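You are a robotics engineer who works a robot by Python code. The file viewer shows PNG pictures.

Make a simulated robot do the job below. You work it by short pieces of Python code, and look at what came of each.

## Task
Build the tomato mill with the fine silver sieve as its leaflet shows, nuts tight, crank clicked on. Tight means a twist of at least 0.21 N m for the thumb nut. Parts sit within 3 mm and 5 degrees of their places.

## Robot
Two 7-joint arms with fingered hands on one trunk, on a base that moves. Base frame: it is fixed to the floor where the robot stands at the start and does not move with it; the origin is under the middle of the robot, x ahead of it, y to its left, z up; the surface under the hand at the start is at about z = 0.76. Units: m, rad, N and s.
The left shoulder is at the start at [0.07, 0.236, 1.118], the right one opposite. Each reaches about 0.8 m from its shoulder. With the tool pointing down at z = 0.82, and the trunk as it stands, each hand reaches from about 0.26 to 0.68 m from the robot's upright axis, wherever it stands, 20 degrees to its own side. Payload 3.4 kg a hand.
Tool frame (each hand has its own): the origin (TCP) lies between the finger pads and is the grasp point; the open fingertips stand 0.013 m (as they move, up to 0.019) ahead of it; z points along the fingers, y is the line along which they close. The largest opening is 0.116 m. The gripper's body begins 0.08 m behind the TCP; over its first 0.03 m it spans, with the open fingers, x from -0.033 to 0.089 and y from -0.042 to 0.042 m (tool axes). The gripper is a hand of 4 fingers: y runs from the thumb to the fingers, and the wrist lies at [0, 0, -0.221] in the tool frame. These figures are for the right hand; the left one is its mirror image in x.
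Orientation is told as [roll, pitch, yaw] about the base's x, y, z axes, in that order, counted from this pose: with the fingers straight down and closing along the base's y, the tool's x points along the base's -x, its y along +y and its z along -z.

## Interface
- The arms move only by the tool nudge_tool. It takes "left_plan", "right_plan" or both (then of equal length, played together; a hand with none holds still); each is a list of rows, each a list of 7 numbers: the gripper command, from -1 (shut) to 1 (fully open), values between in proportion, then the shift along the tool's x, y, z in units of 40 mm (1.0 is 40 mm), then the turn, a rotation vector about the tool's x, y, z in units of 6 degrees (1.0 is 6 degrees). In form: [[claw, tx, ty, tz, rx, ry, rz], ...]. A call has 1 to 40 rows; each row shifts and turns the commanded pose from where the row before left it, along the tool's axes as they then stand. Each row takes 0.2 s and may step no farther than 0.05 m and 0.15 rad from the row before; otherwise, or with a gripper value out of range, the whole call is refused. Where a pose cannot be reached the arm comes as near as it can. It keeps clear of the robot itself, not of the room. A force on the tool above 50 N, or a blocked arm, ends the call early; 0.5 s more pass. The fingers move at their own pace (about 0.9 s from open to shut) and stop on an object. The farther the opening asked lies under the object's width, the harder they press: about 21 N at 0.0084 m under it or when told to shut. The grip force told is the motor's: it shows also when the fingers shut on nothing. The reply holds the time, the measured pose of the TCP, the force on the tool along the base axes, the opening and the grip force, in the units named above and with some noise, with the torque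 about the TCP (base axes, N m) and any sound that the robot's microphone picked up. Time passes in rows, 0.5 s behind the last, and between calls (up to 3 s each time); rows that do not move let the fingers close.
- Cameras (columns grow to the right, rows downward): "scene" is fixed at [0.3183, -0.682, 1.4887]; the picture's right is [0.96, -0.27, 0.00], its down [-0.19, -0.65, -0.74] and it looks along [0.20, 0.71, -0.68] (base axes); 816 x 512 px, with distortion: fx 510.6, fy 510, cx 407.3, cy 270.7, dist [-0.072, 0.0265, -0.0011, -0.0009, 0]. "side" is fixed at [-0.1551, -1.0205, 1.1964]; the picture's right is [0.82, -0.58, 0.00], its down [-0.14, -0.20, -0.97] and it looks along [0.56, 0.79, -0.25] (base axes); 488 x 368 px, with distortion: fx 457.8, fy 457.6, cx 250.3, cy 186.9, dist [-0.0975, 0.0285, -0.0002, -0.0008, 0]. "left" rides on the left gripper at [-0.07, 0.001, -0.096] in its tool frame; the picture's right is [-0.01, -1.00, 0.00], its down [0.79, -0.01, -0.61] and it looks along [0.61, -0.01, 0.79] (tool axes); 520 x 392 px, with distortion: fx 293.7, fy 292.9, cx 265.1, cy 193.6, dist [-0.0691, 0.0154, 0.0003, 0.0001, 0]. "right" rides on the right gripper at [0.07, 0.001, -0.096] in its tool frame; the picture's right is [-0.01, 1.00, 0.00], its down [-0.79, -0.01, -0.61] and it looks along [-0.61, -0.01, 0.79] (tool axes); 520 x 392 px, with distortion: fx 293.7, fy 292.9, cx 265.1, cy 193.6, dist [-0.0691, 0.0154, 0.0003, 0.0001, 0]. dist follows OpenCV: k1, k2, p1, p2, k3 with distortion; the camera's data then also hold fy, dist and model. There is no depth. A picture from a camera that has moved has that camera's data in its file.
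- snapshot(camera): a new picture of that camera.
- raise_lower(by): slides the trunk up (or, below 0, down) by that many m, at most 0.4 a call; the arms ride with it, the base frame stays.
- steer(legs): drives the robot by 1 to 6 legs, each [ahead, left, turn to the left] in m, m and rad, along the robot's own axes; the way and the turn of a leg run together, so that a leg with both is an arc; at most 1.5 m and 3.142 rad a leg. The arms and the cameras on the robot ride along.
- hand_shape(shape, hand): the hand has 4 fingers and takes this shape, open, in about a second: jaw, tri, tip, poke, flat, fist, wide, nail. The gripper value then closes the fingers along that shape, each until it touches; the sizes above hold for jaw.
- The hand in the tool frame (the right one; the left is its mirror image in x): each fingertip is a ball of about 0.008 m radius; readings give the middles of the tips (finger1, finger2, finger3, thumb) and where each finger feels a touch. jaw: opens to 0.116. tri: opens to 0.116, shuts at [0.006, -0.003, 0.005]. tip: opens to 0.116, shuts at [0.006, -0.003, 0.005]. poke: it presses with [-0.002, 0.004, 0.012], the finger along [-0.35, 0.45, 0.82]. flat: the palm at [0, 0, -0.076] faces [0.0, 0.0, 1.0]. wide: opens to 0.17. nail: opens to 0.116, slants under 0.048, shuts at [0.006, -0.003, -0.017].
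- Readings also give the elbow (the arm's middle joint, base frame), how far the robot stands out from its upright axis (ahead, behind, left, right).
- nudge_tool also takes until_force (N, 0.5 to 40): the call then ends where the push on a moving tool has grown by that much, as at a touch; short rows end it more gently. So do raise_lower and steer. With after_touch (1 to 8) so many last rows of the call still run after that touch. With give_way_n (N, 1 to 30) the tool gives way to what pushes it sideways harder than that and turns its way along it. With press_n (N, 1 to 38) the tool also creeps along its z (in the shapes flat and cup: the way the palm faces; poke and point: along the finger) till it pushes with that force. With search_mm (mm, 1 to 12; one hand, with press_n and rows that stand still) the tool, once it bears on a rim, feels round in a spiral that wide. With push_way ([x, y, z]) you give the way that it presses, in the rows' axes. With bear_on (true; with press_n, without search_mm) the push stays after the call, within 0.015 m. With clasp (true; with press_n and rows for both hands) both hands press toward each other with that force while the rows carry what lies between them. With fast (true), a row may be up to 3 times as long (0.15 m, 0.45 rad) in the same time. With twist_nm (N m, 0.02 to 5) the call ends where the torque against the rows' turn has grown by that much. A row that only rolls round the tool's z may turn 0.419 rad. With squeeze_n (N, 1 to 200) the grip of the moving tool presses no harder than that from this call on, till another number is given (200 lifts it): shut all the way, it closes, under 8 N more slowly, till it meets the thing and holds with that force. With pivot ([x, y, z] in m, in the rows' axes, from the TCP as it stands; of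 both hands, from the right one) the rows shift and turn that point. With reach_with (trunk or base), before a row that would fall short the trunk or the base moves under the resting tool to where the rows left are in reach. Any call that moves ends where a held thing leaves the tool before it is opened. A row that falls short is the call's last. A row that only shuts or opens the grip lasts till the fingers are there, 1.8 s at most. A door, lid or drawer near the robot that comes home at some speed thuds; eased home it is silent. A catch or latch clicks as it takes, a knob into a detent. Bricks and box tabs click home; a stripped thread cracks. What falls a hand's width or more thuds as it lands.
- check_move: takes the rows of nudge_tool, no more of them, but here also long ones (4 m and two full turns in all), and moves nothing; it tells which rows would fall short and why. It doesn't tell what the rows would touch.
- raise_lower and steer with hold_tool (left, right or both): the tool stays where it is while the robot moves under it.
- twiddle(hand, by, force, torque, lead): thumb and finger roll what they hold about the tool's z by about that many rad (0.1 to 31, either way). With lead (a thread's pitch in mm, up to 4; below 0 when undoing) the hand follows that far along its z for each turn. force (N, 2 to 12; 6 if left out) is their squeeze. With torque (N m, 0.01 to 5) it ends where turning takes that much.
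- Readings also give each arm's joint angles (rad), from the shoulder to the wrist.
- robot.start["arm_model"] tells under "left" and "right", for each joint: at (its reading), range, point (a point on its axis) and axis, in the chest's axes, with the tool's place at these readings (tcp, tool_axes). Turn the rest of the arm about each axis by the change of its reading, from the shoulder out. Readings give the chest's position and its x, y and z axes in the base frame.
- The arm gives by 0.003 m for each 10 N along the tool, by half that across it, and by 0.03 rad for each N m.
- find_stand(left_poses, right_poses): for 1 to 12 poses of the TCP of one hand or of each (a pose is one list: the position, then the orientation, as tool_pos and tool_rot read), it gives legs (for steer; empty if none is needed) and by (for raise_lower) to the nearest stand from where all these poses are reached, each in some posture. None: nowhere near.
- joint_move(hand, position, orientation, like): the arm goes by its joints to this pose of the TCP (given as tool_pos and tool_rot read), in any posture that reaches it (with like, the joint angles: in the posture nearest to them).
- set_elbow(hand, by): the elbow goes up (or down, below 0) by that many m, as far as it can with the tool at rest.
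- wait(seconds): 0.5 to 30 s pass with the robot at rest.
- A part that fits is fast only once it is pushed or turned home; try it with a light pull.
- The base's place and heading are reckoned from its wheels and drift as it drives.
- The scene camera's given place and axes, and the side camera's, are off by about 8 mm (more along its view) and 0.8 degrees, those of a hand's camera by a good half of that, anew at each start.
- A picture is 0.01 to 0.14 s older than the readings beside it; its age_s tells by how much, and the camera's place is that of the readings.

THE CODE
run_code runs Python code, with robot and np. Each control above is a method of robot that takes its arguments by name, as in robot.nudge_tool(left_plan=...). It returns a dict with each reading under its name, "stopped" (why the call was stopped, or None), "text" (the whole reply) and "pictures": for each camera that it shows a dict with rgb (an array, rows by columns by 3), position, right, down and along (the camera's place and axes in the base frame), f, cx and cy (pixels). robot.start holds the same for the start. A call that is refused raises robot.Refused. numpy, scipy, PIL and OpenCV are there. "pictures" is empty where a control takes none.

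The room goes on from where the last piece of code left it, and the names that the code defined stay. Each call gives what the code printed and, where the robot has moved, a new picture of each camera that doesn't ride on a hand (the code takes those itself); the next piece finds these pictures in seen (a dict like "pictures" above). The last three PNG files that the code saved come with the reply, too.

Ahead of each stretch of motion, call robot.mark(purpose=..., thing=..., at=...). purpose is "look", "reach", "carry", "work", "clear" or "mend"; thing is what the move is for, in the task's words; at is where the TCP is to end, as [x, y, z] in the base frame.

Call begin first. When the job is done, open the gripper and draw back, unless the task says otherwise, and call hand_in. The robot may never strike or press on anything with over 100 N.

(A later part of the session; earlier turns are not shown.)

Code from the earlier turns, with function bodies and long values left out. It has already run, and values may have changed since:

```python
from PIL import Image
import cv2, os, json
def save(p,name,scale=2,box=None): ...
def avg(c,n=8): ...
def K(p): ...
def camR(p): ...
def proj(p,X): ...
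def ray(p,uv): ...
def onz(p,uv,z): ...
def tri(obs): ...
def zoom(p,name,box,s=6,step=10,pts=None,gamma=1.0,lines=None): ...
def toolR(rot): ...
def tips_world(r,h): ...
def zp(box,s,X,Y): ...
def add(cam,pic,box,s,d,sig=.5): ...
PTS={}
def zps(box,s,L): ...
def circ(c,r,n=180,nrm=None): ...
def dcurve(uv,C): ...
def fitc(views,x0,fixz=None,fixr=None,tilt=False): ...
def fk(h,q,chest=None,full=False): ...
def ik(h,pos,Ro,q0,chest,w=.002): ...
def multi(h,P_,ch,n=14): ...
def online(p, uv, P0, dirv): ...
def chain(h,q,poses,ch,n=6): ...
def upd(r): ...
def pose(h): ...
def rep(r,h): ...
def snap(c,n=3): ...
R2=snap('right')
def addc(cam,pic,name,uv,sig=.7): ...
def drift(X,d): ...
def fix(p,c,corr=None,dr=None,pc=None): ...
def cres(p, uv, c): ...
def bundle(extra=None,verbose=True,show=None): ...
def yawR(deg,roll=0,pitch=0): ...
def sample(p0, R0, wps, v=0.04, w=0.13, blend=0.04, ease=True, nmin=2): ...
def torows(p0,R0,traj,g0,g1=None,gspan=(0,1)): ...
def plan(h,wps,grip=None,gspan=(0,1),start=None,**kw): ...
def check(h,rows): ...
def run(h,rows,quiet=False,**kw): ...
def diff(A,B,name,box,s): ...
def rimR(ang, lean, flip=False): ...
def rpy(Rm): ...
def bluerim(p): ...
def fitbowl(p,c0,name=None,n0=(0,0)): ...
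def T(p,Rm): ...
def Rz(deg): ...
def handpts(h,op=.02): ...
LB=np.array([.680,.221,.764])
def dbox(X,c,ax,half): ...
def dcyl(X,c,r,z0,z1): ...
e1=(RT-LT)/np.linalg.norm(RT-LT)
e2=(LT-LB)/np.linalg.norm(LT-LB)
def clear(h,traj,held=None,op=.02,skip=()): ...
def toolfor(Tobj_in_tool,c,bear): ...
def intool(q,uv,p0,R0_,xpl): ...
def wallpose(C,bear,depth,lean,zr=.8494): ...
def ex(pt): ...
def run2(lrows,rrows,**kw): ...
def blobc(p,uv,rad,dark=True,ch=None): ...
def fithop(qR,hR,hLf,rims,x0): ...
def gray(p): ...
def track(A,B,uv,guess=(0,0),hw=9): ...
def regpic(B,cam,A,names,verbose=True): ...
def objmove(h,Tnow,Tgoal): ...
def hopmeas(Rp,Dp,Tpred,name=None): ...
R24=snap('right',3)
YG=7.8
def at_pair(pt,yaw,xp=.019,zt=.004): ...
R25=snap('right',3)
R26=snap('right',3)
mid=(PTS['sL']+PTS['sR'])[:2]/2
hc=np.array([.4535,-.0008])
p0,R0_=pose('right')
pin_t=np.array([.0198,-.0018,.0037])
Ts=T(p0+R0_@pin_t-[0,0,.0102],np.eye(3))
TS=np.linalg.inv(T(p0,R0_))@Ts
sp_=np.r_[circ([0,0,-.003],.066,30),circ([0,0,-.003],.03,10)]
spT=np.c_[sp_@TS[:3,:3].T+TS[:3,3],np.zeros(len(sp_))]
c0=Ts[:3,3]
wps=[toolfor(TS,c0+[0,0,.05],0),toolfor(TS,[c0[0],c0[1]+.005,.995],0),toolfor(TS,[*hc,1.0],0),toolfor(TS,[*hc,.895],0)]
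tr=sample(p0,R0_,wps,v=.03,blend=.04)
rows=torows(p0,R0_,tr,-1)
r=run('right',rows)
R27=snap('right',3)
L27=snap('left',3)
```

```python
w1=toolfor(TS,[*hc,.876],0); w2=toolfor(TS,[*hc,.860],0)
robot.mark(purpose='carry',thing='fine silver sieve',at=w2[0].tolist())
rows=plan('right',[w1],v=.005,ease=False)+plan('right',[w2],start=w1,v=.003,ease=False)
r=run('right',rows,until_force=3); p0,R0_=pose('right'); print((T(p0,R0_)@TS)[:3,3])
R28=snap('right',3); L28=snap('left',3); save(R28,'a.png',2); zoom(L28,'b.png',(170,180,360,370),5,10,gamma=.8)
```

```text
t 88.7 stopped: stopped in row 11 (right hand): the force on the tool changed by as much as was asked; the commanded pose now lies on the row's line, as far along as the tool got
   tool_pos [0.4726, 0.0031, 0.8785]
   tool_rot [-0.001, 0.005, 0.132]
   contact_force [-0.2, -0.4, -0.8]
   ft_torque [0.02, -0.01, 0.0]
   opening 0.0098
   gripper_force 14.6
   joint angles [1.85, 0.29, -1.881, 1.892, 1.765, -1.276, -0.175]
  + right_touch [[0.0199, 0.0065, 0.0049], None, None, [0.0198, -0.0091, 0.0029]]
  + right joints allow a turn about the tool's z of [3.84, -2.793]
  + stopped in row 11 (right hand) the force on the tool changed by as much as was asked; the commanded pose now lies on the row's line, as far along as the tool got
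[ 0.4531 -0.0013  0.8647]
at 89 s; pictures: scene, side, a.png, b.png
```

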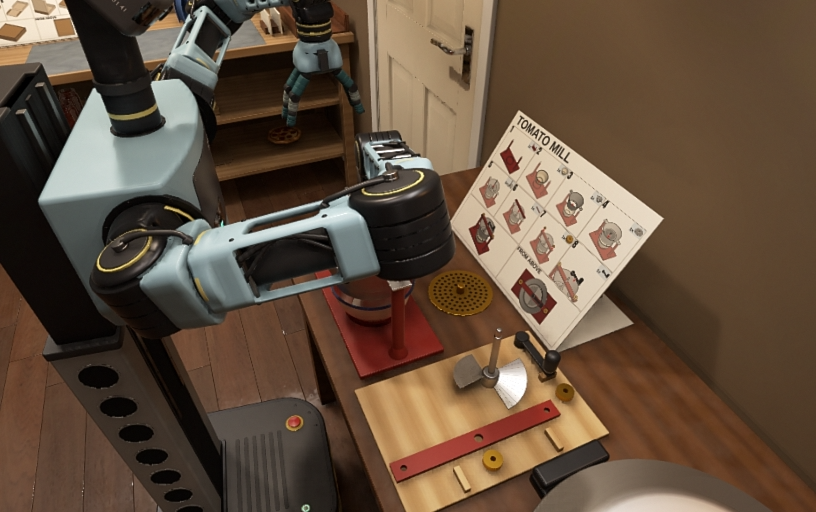

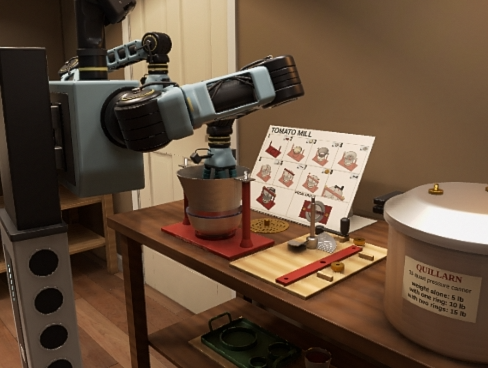

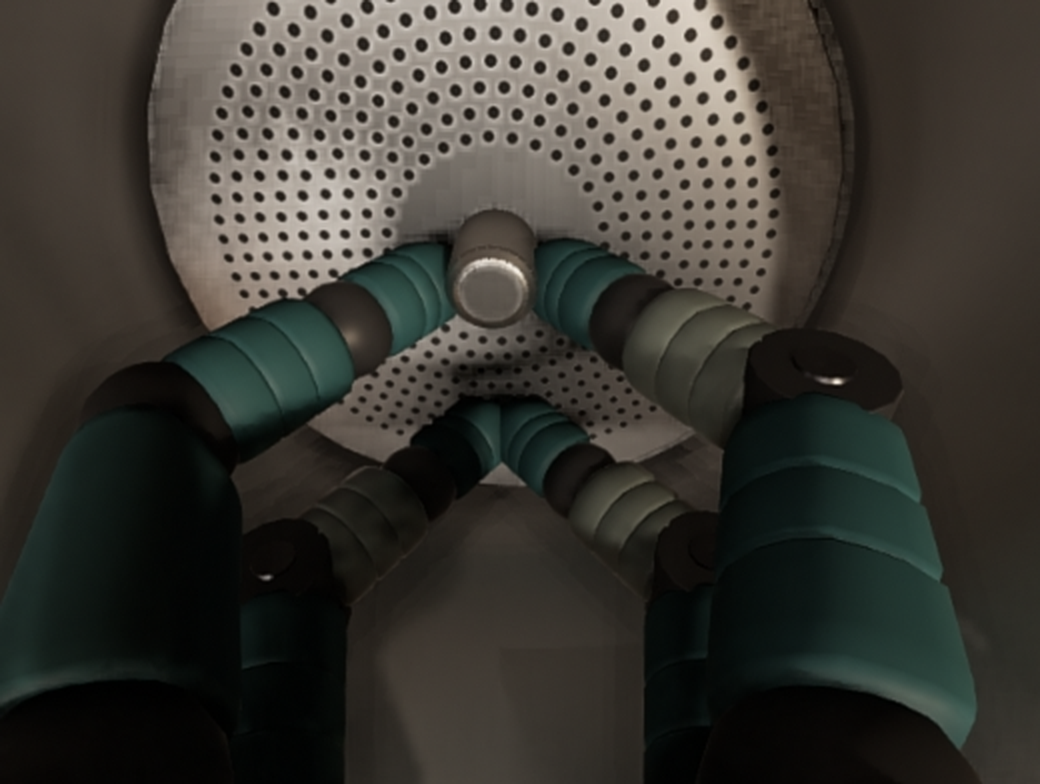

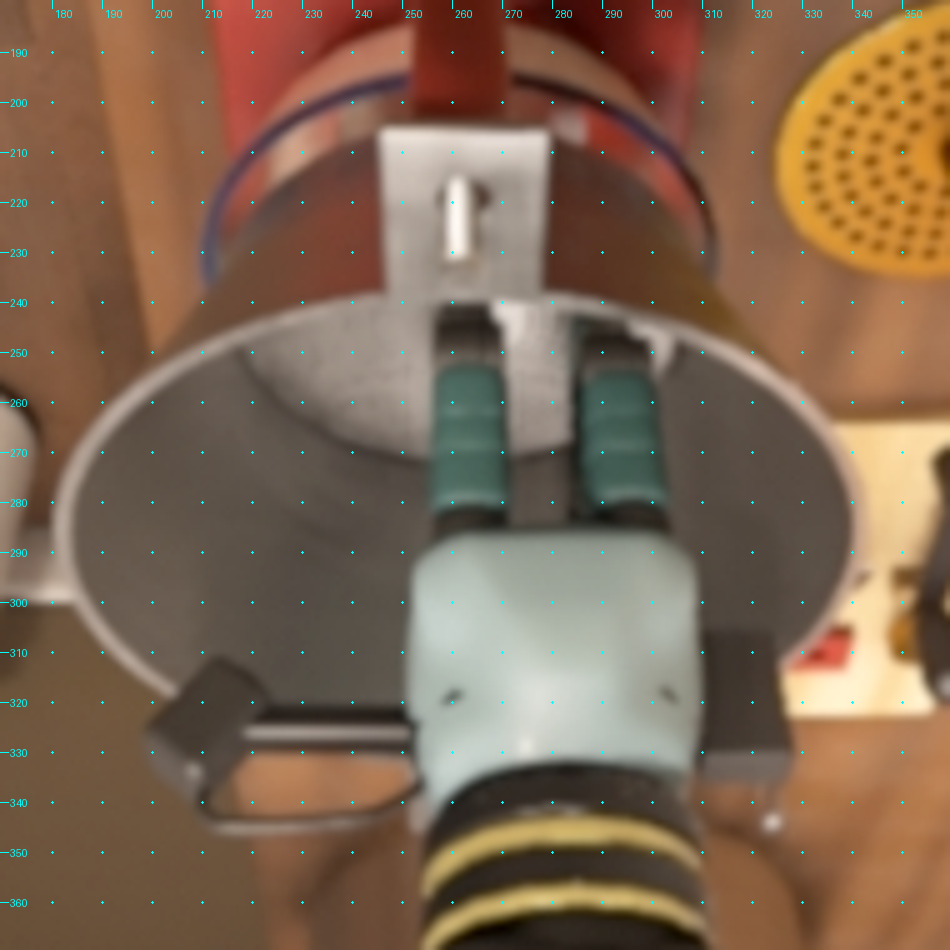

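```python
robot.mark(purpose='clear',thing='fine silver sieve',at=[.473,.003,.93])
r=run('right',[[-.5,0,0,0,0,0,0]],quiet=True); print(r['right_opening'],r.get('right_touch'))
p0,R0_=pose('right')
r=run('right',plan('right',[(p0+[0,0,.085],R0_)],v=.03),quiet=True)
R29=snap('right',3); L29=snap('left',3); save(R29,'a.png',2.5); P29=pose('right')
p0,R0_=pose('right'); gr=at_pair([*PTS['rt'][:2],.93],YG)
wps=[(p0+[.01,-.005,.035],R0_),(np.array([.58,-.13,.99]),yawR(YG)),gr]
tr=sample(p0,R0_,wps,v=.035,blend=.035); clear('right',tr[2:],op=.03); rows=torows(p0,R0_,tr,-.5); check('right',rows)
```

```text
0.0286 None
clear {'postL': (0.117, 0), 'postR': (0.043, 1), 'leaflet': (0.158, 8), 'hopper': (0.031, 2), 'cooker': (0.162, 8), 'rotor': (0.02, 8)}
check: every row is in reach
right fingertips at the last pose, as now bent (base frame): [[0.602, -0.2, 0.929], [0.64, -0.196, 0.929], [0.646, -0.239, 0.929], [0.608, -0.245, 0.929]]
at 92 s; pictures: scene, side, a.png
```

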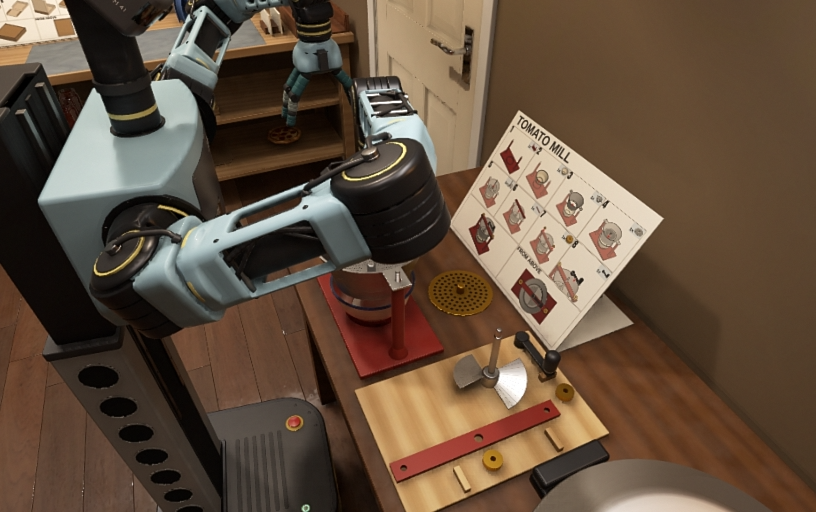

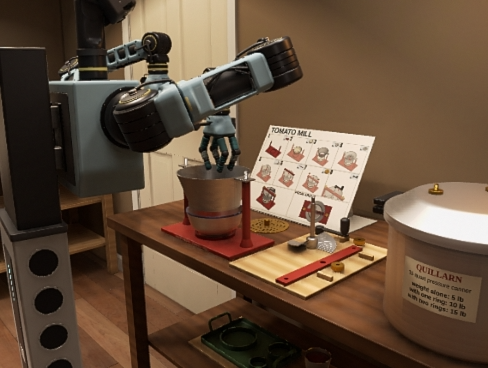

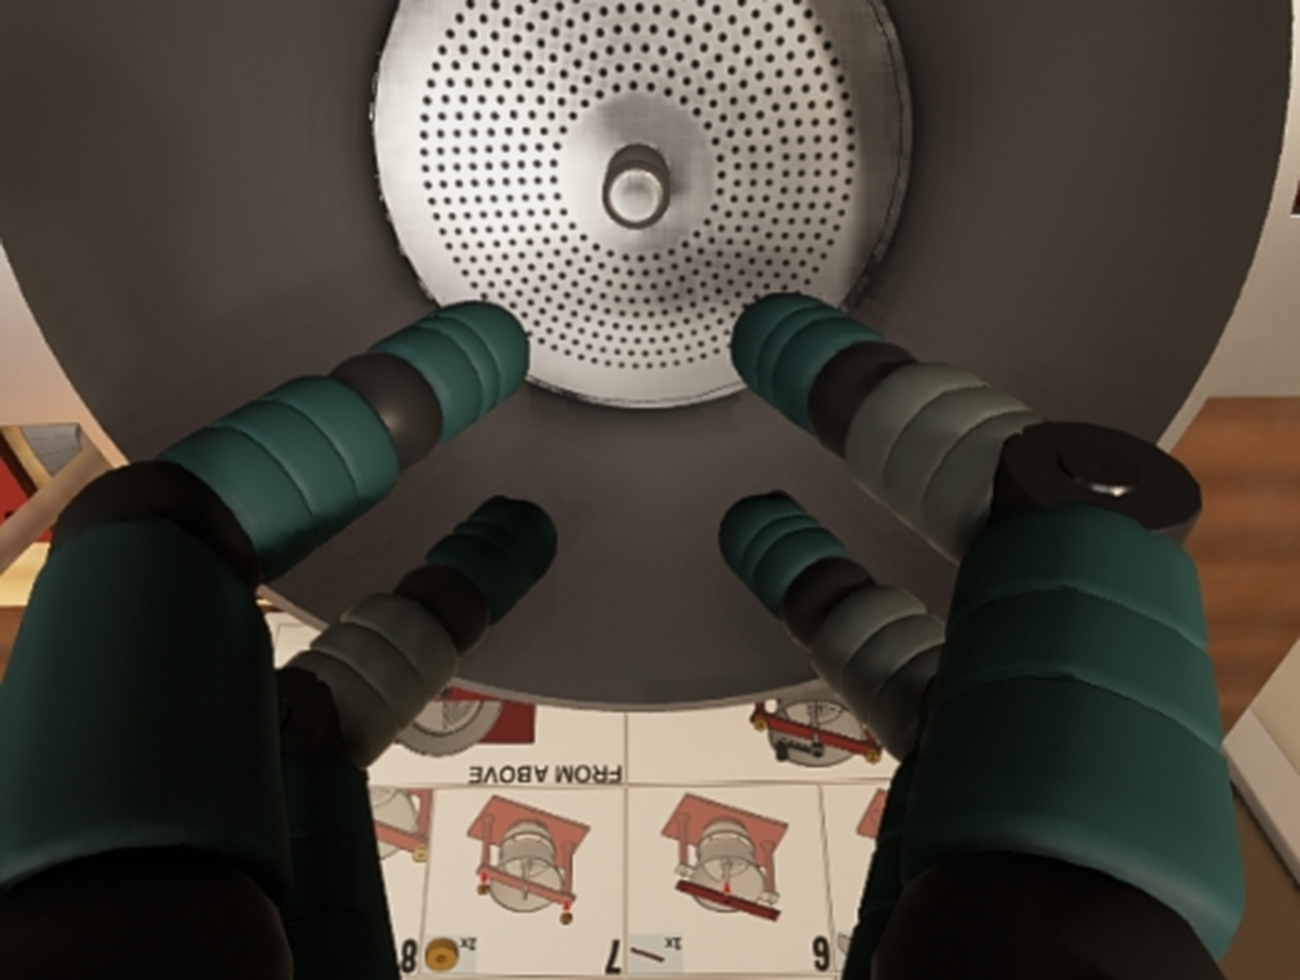

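```python
q=fix(R29,'right'); print('pin',onz(q,zp((0,0),2.5,636,196),.8805),onz(q,zp((0,0),2.5,636,196),.882))
robot.mark(purpose='reach',thing='rotor',at=gr[0].tolist())
r=run('right',rows); print(gr[0],r['right_elbow'])
R30=snap('right',4); save(R30,'a.png',2.5)
def rectify(q,c,ea,eb,w,h,res=.0002):
    uu,vv=np.meshgrid(np.arange(-w/2,w/2,res),np.arange(-h/2,h/2,res)); X=c+uu.reshape(-1,1)*ea+vv.reshape(-1,1)*eb
    m=proj(q,X).astype(np.float32).reshape(*uu.shape,2); return cv2.remap(q['rgb'],m[...,0],m[...,1],cv2.INTER_CUBIC)
cl=LB+e1*.31+e2*.045
Image.fromarray(np.concatenate([rectify(fix(p,'right'),cl,e1,-e2,.14,.1) for p in (R2,R30)],1)).save('b.png')
```

```text
pin [ 0.4525 -0.0018  0.8805] [ 0.4521 -0.0018  0.882 ]
t 94.4 stopped: None
   tool_pos [0.6247, -0.2214, 0.9347]
   tool_rot [0.003, 0.0, 0.134]
   contact_force [-0.4, 0.4, 0.2]
   ft_torque [-0.02, -0.02, -0.01]
   opening 0.0282
   gripper_force 0.0
   joint angles [1.869, 0.763, -1.862, 1.543, 1.787, -1.492, -0.965]
  + right joints allow a turn about the tool's z of [4.014, -1.92]
[ 0.623  -0.2203  0.934 ] [0.3794, -0.4036, 1.1733]
at 94 s; pictures: scene, side, a.png, b.png
```

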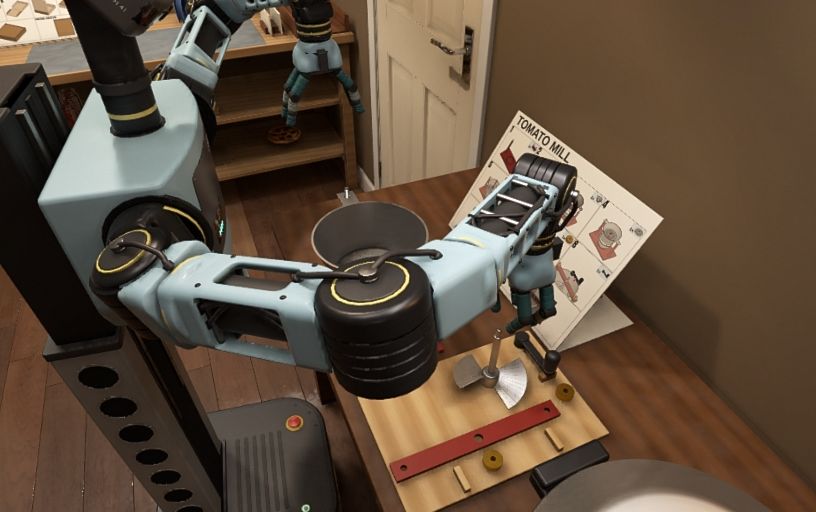

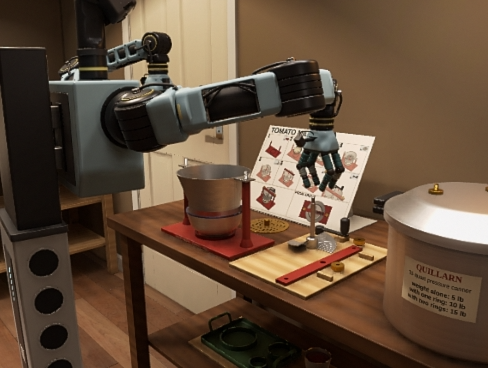

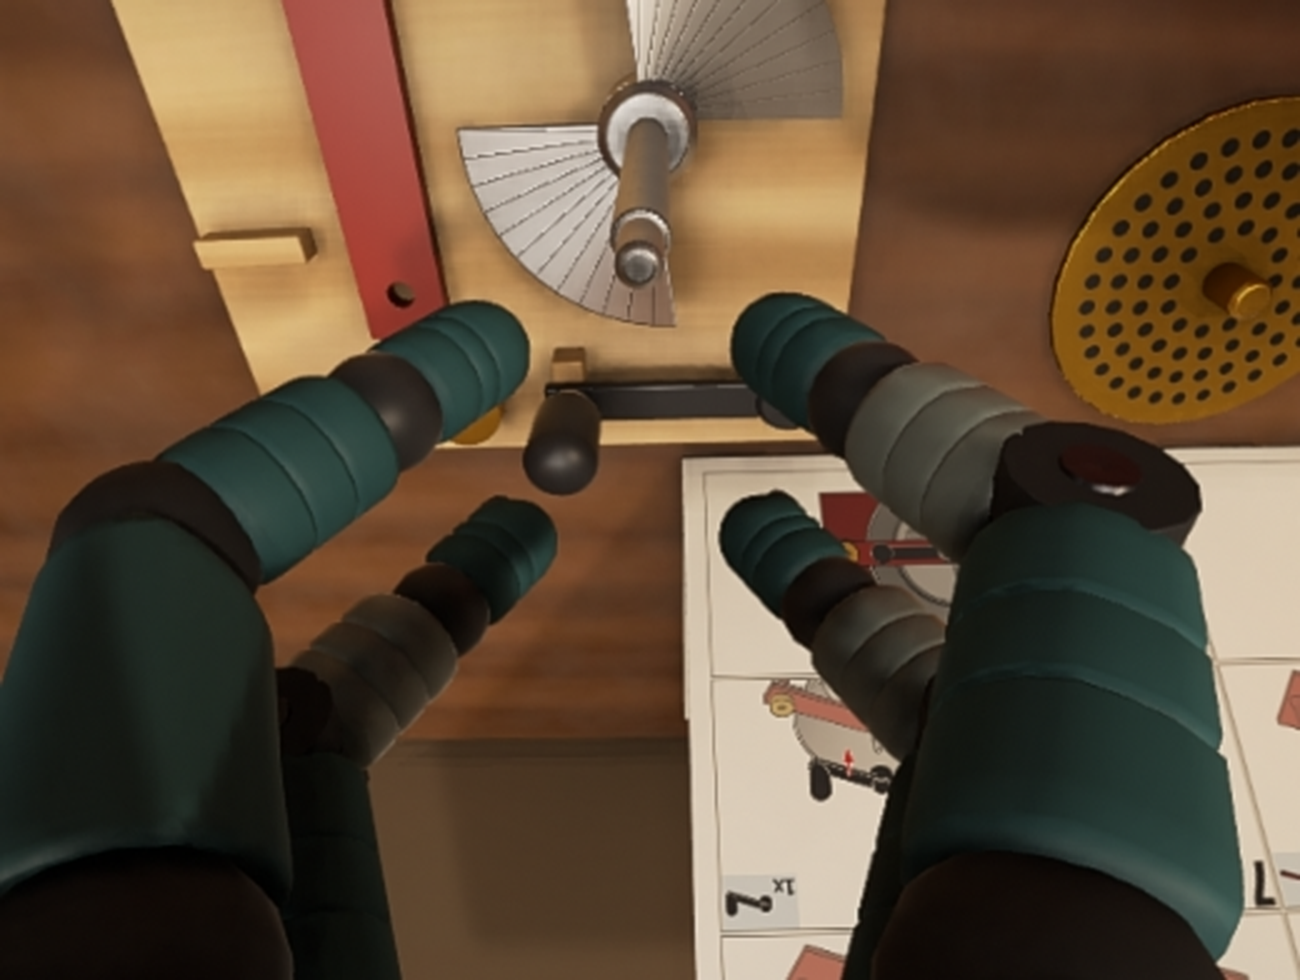

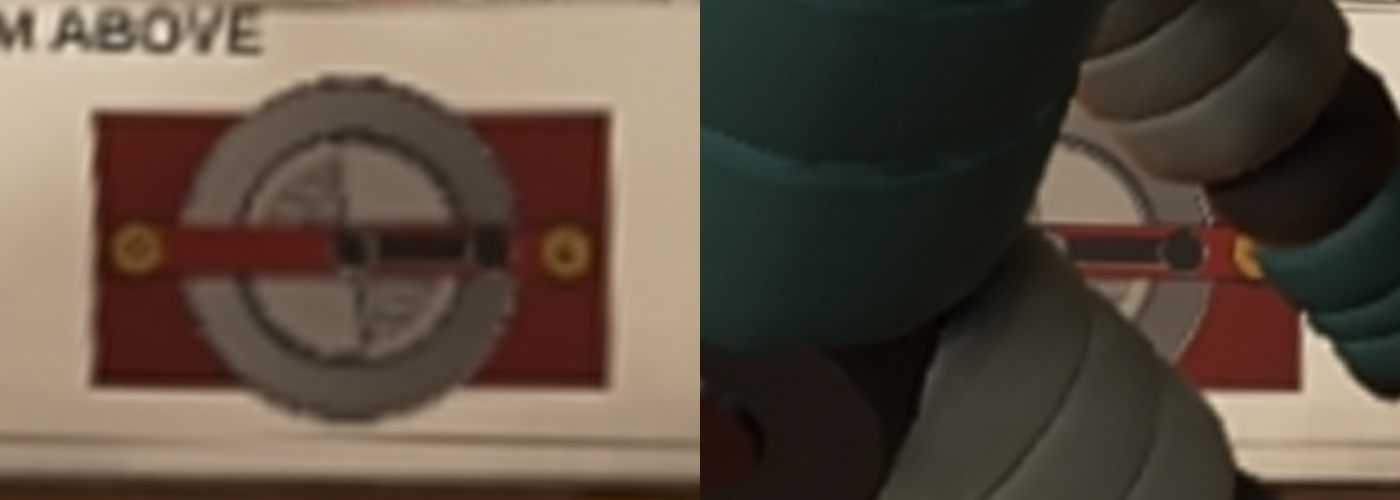

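```python
q=fix(R30,'right'); print('top',onz(q,zp((0,0),2.5,638,265),.9003),onz(q,zp((0,0),2.5,638,265),.902),PTS['rt'])
g=at_pair([*PTS['rt'][:2],.856],YG); g=(g[0]+[0,.0008,0],g[1])
robot.mark(purpose='reach',thing='rotor',at=g[0].tolist())
r=run('right',plan('right',[g],v=.02)); print(g[0],r['right_fingertips'])
R31=snap('right',3); q=fix(R31,'right'); p0,R0_=pose('right')
zoom(R31,'a.png',(130,0,390,300),4,10,gamma=.7,pts=proj(q,np.r_[circ(PTS['rt'],.0045,16),circ([*PTS['rt'][:2],.856],.006,16)]))
print('shaft in tool',(PTS['rt']-p0)@R0_)
```

```text
top [ 0.6041 -0.2222  0.9003] [ 0.6034 -0.2222  0.902 ] [ 0.6042 -0.2229  0.9003]
t 96.2 stopped: None
   tool_pos [0.6232, -0.2185, 0.8602]
   tool_rot [-0.005, -0.005, 0.142]
   contact_force [-0.2, -0.1, -0.4]
   ft_torque [-0.01, -0.04, -0.02]
   opening 0.0282
   gripper_force 0.1
   joint angles [1.731, 0.757, -1.895, 1.56, 1.684, -1.356, -0.941]
  + right joints allow a turn about the tool's z of [4.014, -1.92]
[ 0.623  -0.2195  0.86  ] [[0.0187, 0.0237, 0.0045], [-0.0188, 0.0222, 0.0054], [-0.0192, -0.022, 0.0053], [0.0183, -0.0218, 0.0047]]
shaft in tool [ 0.0192 -0.0019 -0.0402]
at 96 s; pictures: scene, side, a.png
```

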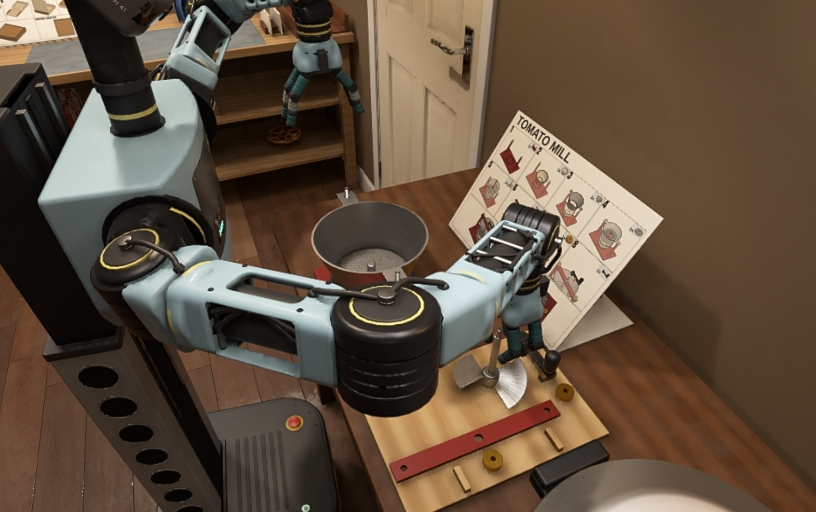

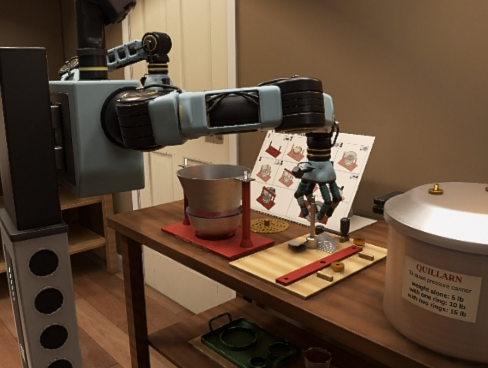

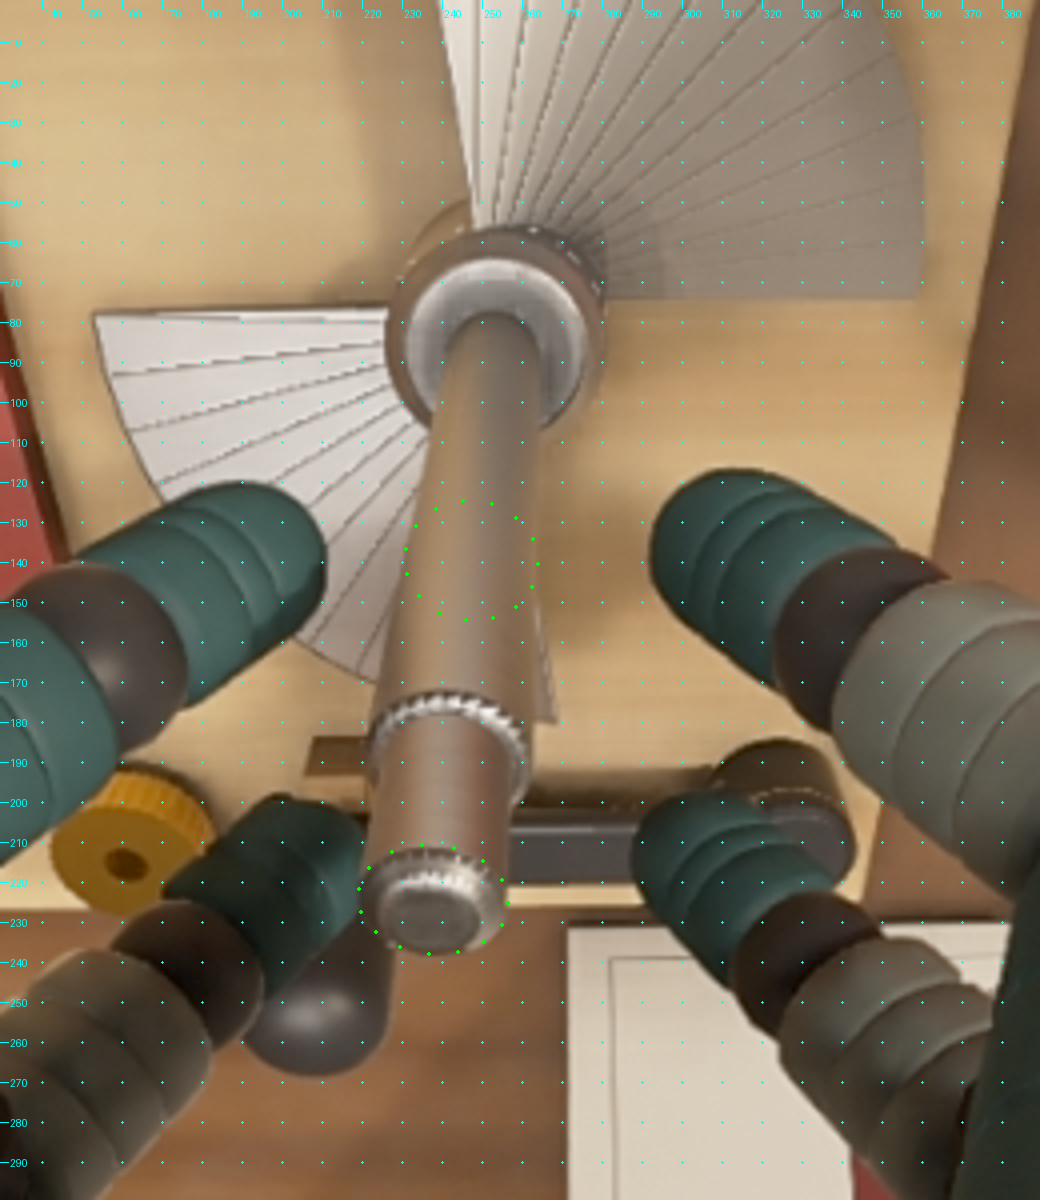

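```python
r=run('right',[[-.62,.005,-.025,0,0,0,0],[-1,0,0,0,0,0,0],[-1,0,0,0,0,0,0],[-1,0,0,0,0,0,0]],squeeze_n=18); print(r['right_fingertips'])
R32=snap('right',3); P32=pose('right'); q=fix(R32,'right')
zoom(R32,'a.png',(130,0,390,300),4,10,gamma=.7,pts=proj(q,np.r_[circ(PTS['rt'],.0045,16),circ([*PTS['rt'][:2],.856],.006,16)]))
```

```text
t 98.4 stopped: None
   tool_pos [0.622, -0.2193, 0.8593]
   tool_rot [-0.003, -0.005, 0.142]
   contact_force [0.7, -0.5, -0.2]
   ft_torque [0.04, -0.03, 0.02]
   opening 0.0034
   gripper_force 8.2
   joint angles [1.731, 0.763, -1.895, 1.564, 1.682, -1.356, -0.942]
  + left_mean force [-0.01, 0.04, -0.09]
  + right_mean force [0.11, -0.21, 0.24]
  + right_touch [[0.019, 0.0074, 0.0056], None, None, [0.0197, -0.0043, 0.0044]]
  + right joints allow a turn about the tool's z of [4.014, -1.92]
[[0.0193, 0.0124, 0.0054], [-0.0194, 0.0047, 0.0039], [-0.0187, -0.0062, 0.0039], [0.0188, -0.0105, 0.0035]]
at 98 s; pictures: scene, side, a.png
```

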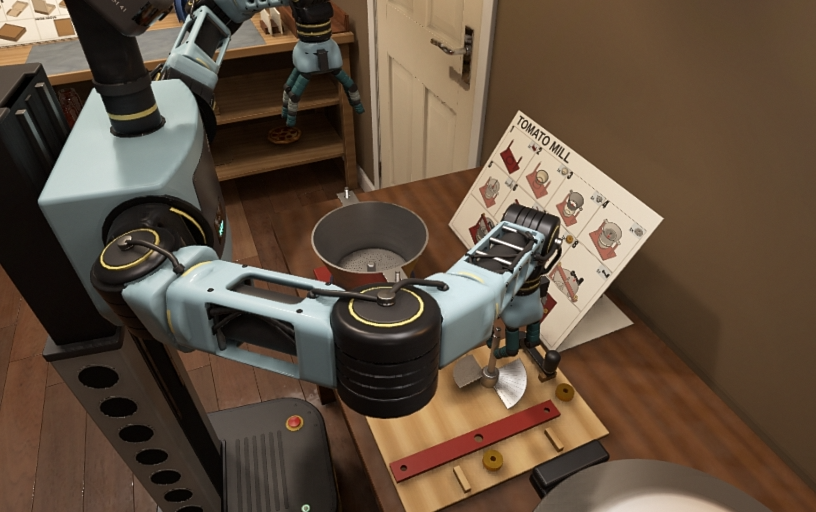

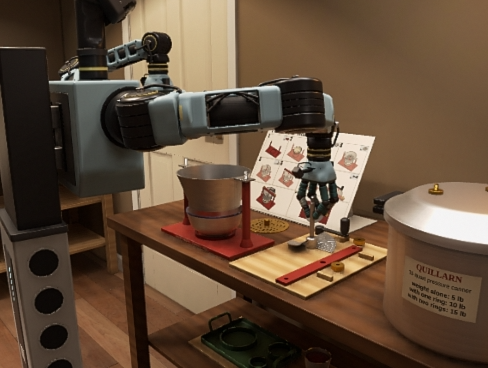

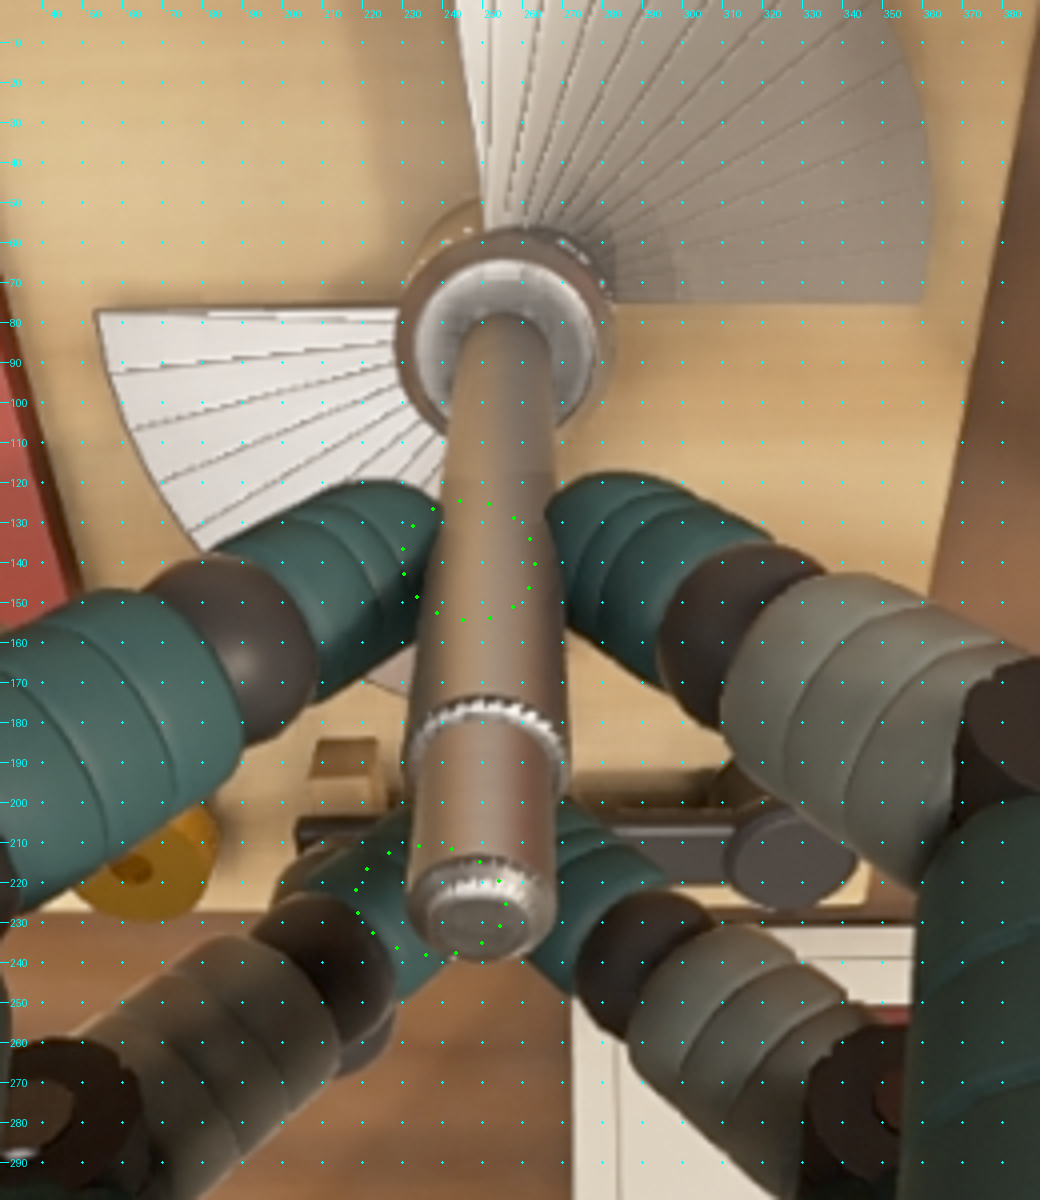

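```python
p0,R0_=pose('right'); robot.mark(purpose='carry',thing='rotor',at=(p0+[0,0,.05]).tolist())
r=run('right',plan('right',[(p0+[0,0,.05],R0_)],v=.015)); print(r['right_fingertips'])
R33=snap('right',3); P33=pose('right'); D33=snap('side',5); S33=snap('scene',5)
zoom(R33,'a.png',(130,0,390,300),4,10,gamma=.7); zoom(D33,'b.png',(270,150,360,260),9,10,gamma=.7); zoom(S33,'c.png',(440,270,560,410),8,10,gamma=.7)
```

```text
t 100.1 stopped: None
   tool_pos [0.6227, -0.219, 0.9101]
   tool_rot [-0.005, -0.005, 0.142]
   contact_force [-0.3, 0.8, -1.1]
   ft_torque [-0.04, -0.04, 0.03]
   opening 0.003
   gripper_force 17.9
   joint angles [1.834, 0.766, -1.874, 1.567, 1.752, -1.45, -0.951]
  + right_touch [[0.0191, 0.0074, 0.0049], None, None, [0.0186, -0.0043, 0.0038]]
  + right joints allow a turn about the tool's z of [4.014, -1.92]
[[0.0193, 0.0124, 0.0054], [-0.0194, 0.0047, 0.0039], [-0.0187, -0.0062, 0.0039], [0.0188, -0.0105, 0.0035]]
at 100 s; pictures: scene, side, a.png, b.png, c.png
```

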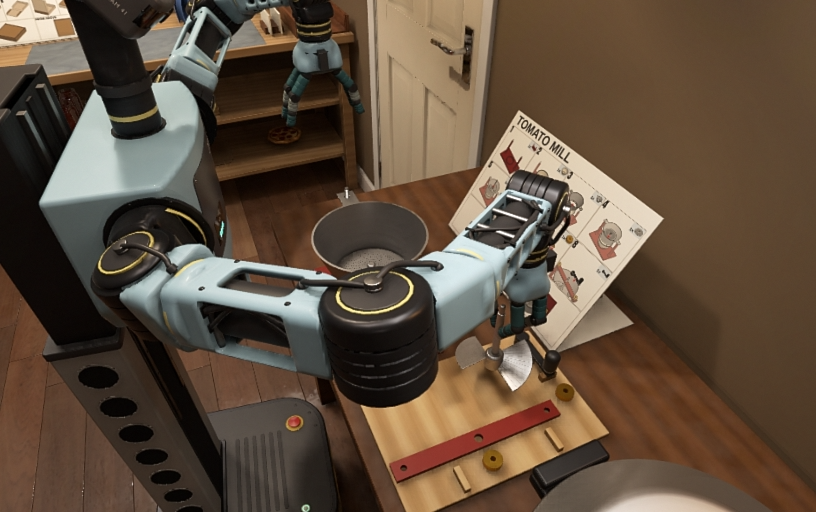

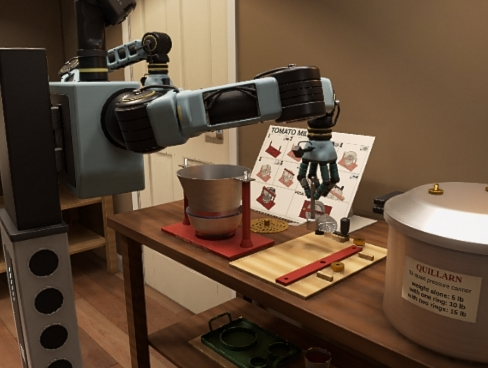

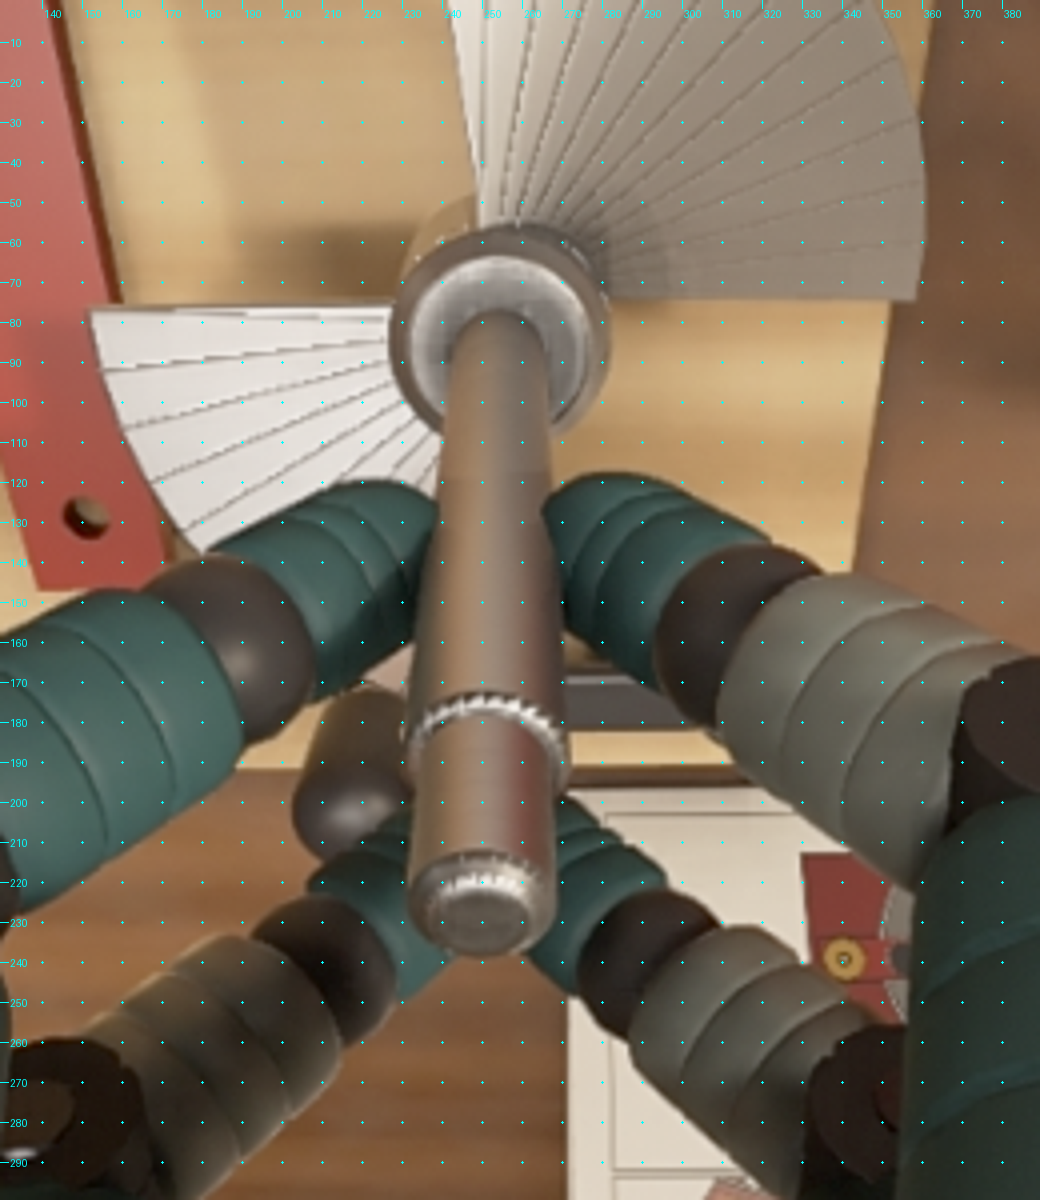

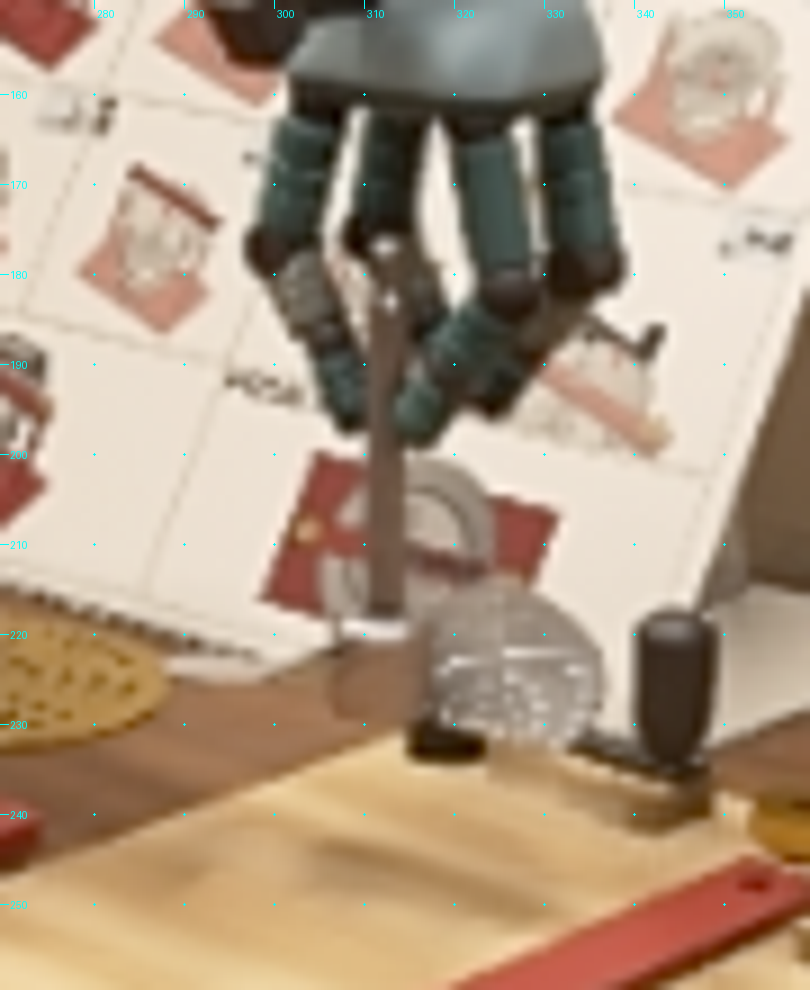

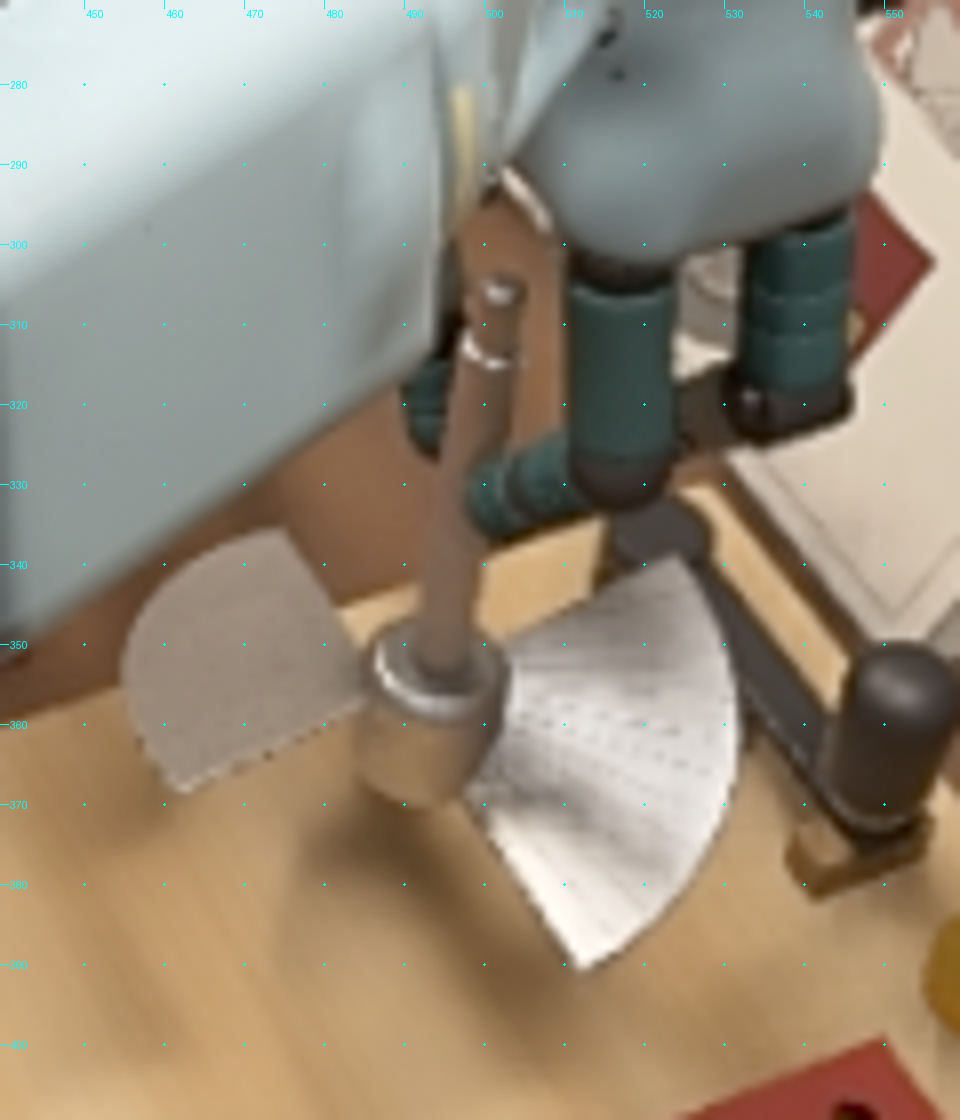

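```python
q=fix(R31,'right'); top31=onz(q,zp((130,0),4,430,922),.9008); d=ray(q,zp((130,0),4,496.5,345))[0]
t=((top31-q['position'])[:2]@d[:2])/(d[:2]@d[:2]); hub31=q['position']+t*d; print(top31,hub31)
def rotor_in_tool(pic,P,uvtop,uvhub):
    q=fix(pic,'right'); p0,R0_=P
    def atz(uv,zt): d=ray(q,uv)[0]@R0_; o=(q['position']-p0)@R0_; return o+d*(zt-o[2])/d[2]
    a=atz(uvtop,.8598-.9008); b=atz(uvhub,.8598-hub31[2]); ax=(a-b)/np.linalg.norm(a-b)
    bot=a-ax*(.9008-.7690); xx=np.array([-1.,0,0]); xx-=ax*(xx@ax); xx/=np.linalg.norm(xx)
    print('top',a,'hub',b,'axis',ax,'bottom',bot); return T(bot,np.c_[xx,np.cross(ax,xx),ax])
TR=rotor_in_tool(R33,P33,zp((130,0),4,482,922),zp((130,0),4,499,342))
pin=np.array([.4527,-.0016]); p0,R0_=pose('right'); c0=(T(p0,R0_)@TR)[:3,3]; print(c0)
rp_=np.r_[circ([0,0,0],.063,24),circ([0,0,.025],.063,24)]; rpT=np.c_[rp_@TR[:3,:3].T+TR[:3,3],np.zeros(len(rp_))]
YR=YG-82
wps=[toolfor(TR,[.605,-.20,.90],YG-10),toolfor(TR,[.585,-.12,.975],YG-35),toolfor(TR,[*(pin+[.005,-.004]),.98],YR+5),toolfor(TR,[*pin,.897],YR)]
tr=sample(p0,R0_,wps,v=.028,w=.12,blend=.03); clear('right',tr[:-5],rpT,skip=('rotor',)); rows=torows(p0,R0_,tr,-1); check('right',rows); print(len(rows),np.array([(T(*t_)@TR)[:3,3] for t_ in tr[-8:]]))
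```

```text
[ 0.6055 -0.223   0.9008] [ 0.6055 -0.2229  0.7876]
top [ 0.0171  0.0002 -0.041 ] hub [ 0.0181 -0.0018  0.0722] axis [-0.0084  0.0178 -0.9998] bottom [ 0.0182 -0.0021  0.0908]
[ 0.6055 -0.2241  0.8192]
clear {'postL': (0.081, 12), 'postR': (0.012, 10), 'leaflet': (0.095, 0), 'hopper': (0.024, 7), 'cooker': (0.167, 0)}
check: every row is in reach
right fingertips at the last pose, as now bent (base frame): [[0.465, 0.003, 0.983], [0.467, -0.036, 0.984], [0.457, -0.038, 0.984], [0.443, -0.003, 0.984]]
18 [[ 0.5192 -0.0607  0.9776]
 [ 0.499  -0.0426  0.9784]
 [ 0.4791 -0.0246  0.9791]
 [ 0.464  -0.0113  0.9723]
 [ 0.4565 -0.0047  0.954 ]
 [ 0.4545 -0.003   0.9271]
 [ 0.4533 -0.0021  0.9066]
 [ 0.4527 -0.0016  0.897 ]]
at 100 s; pictures: scene, side
```

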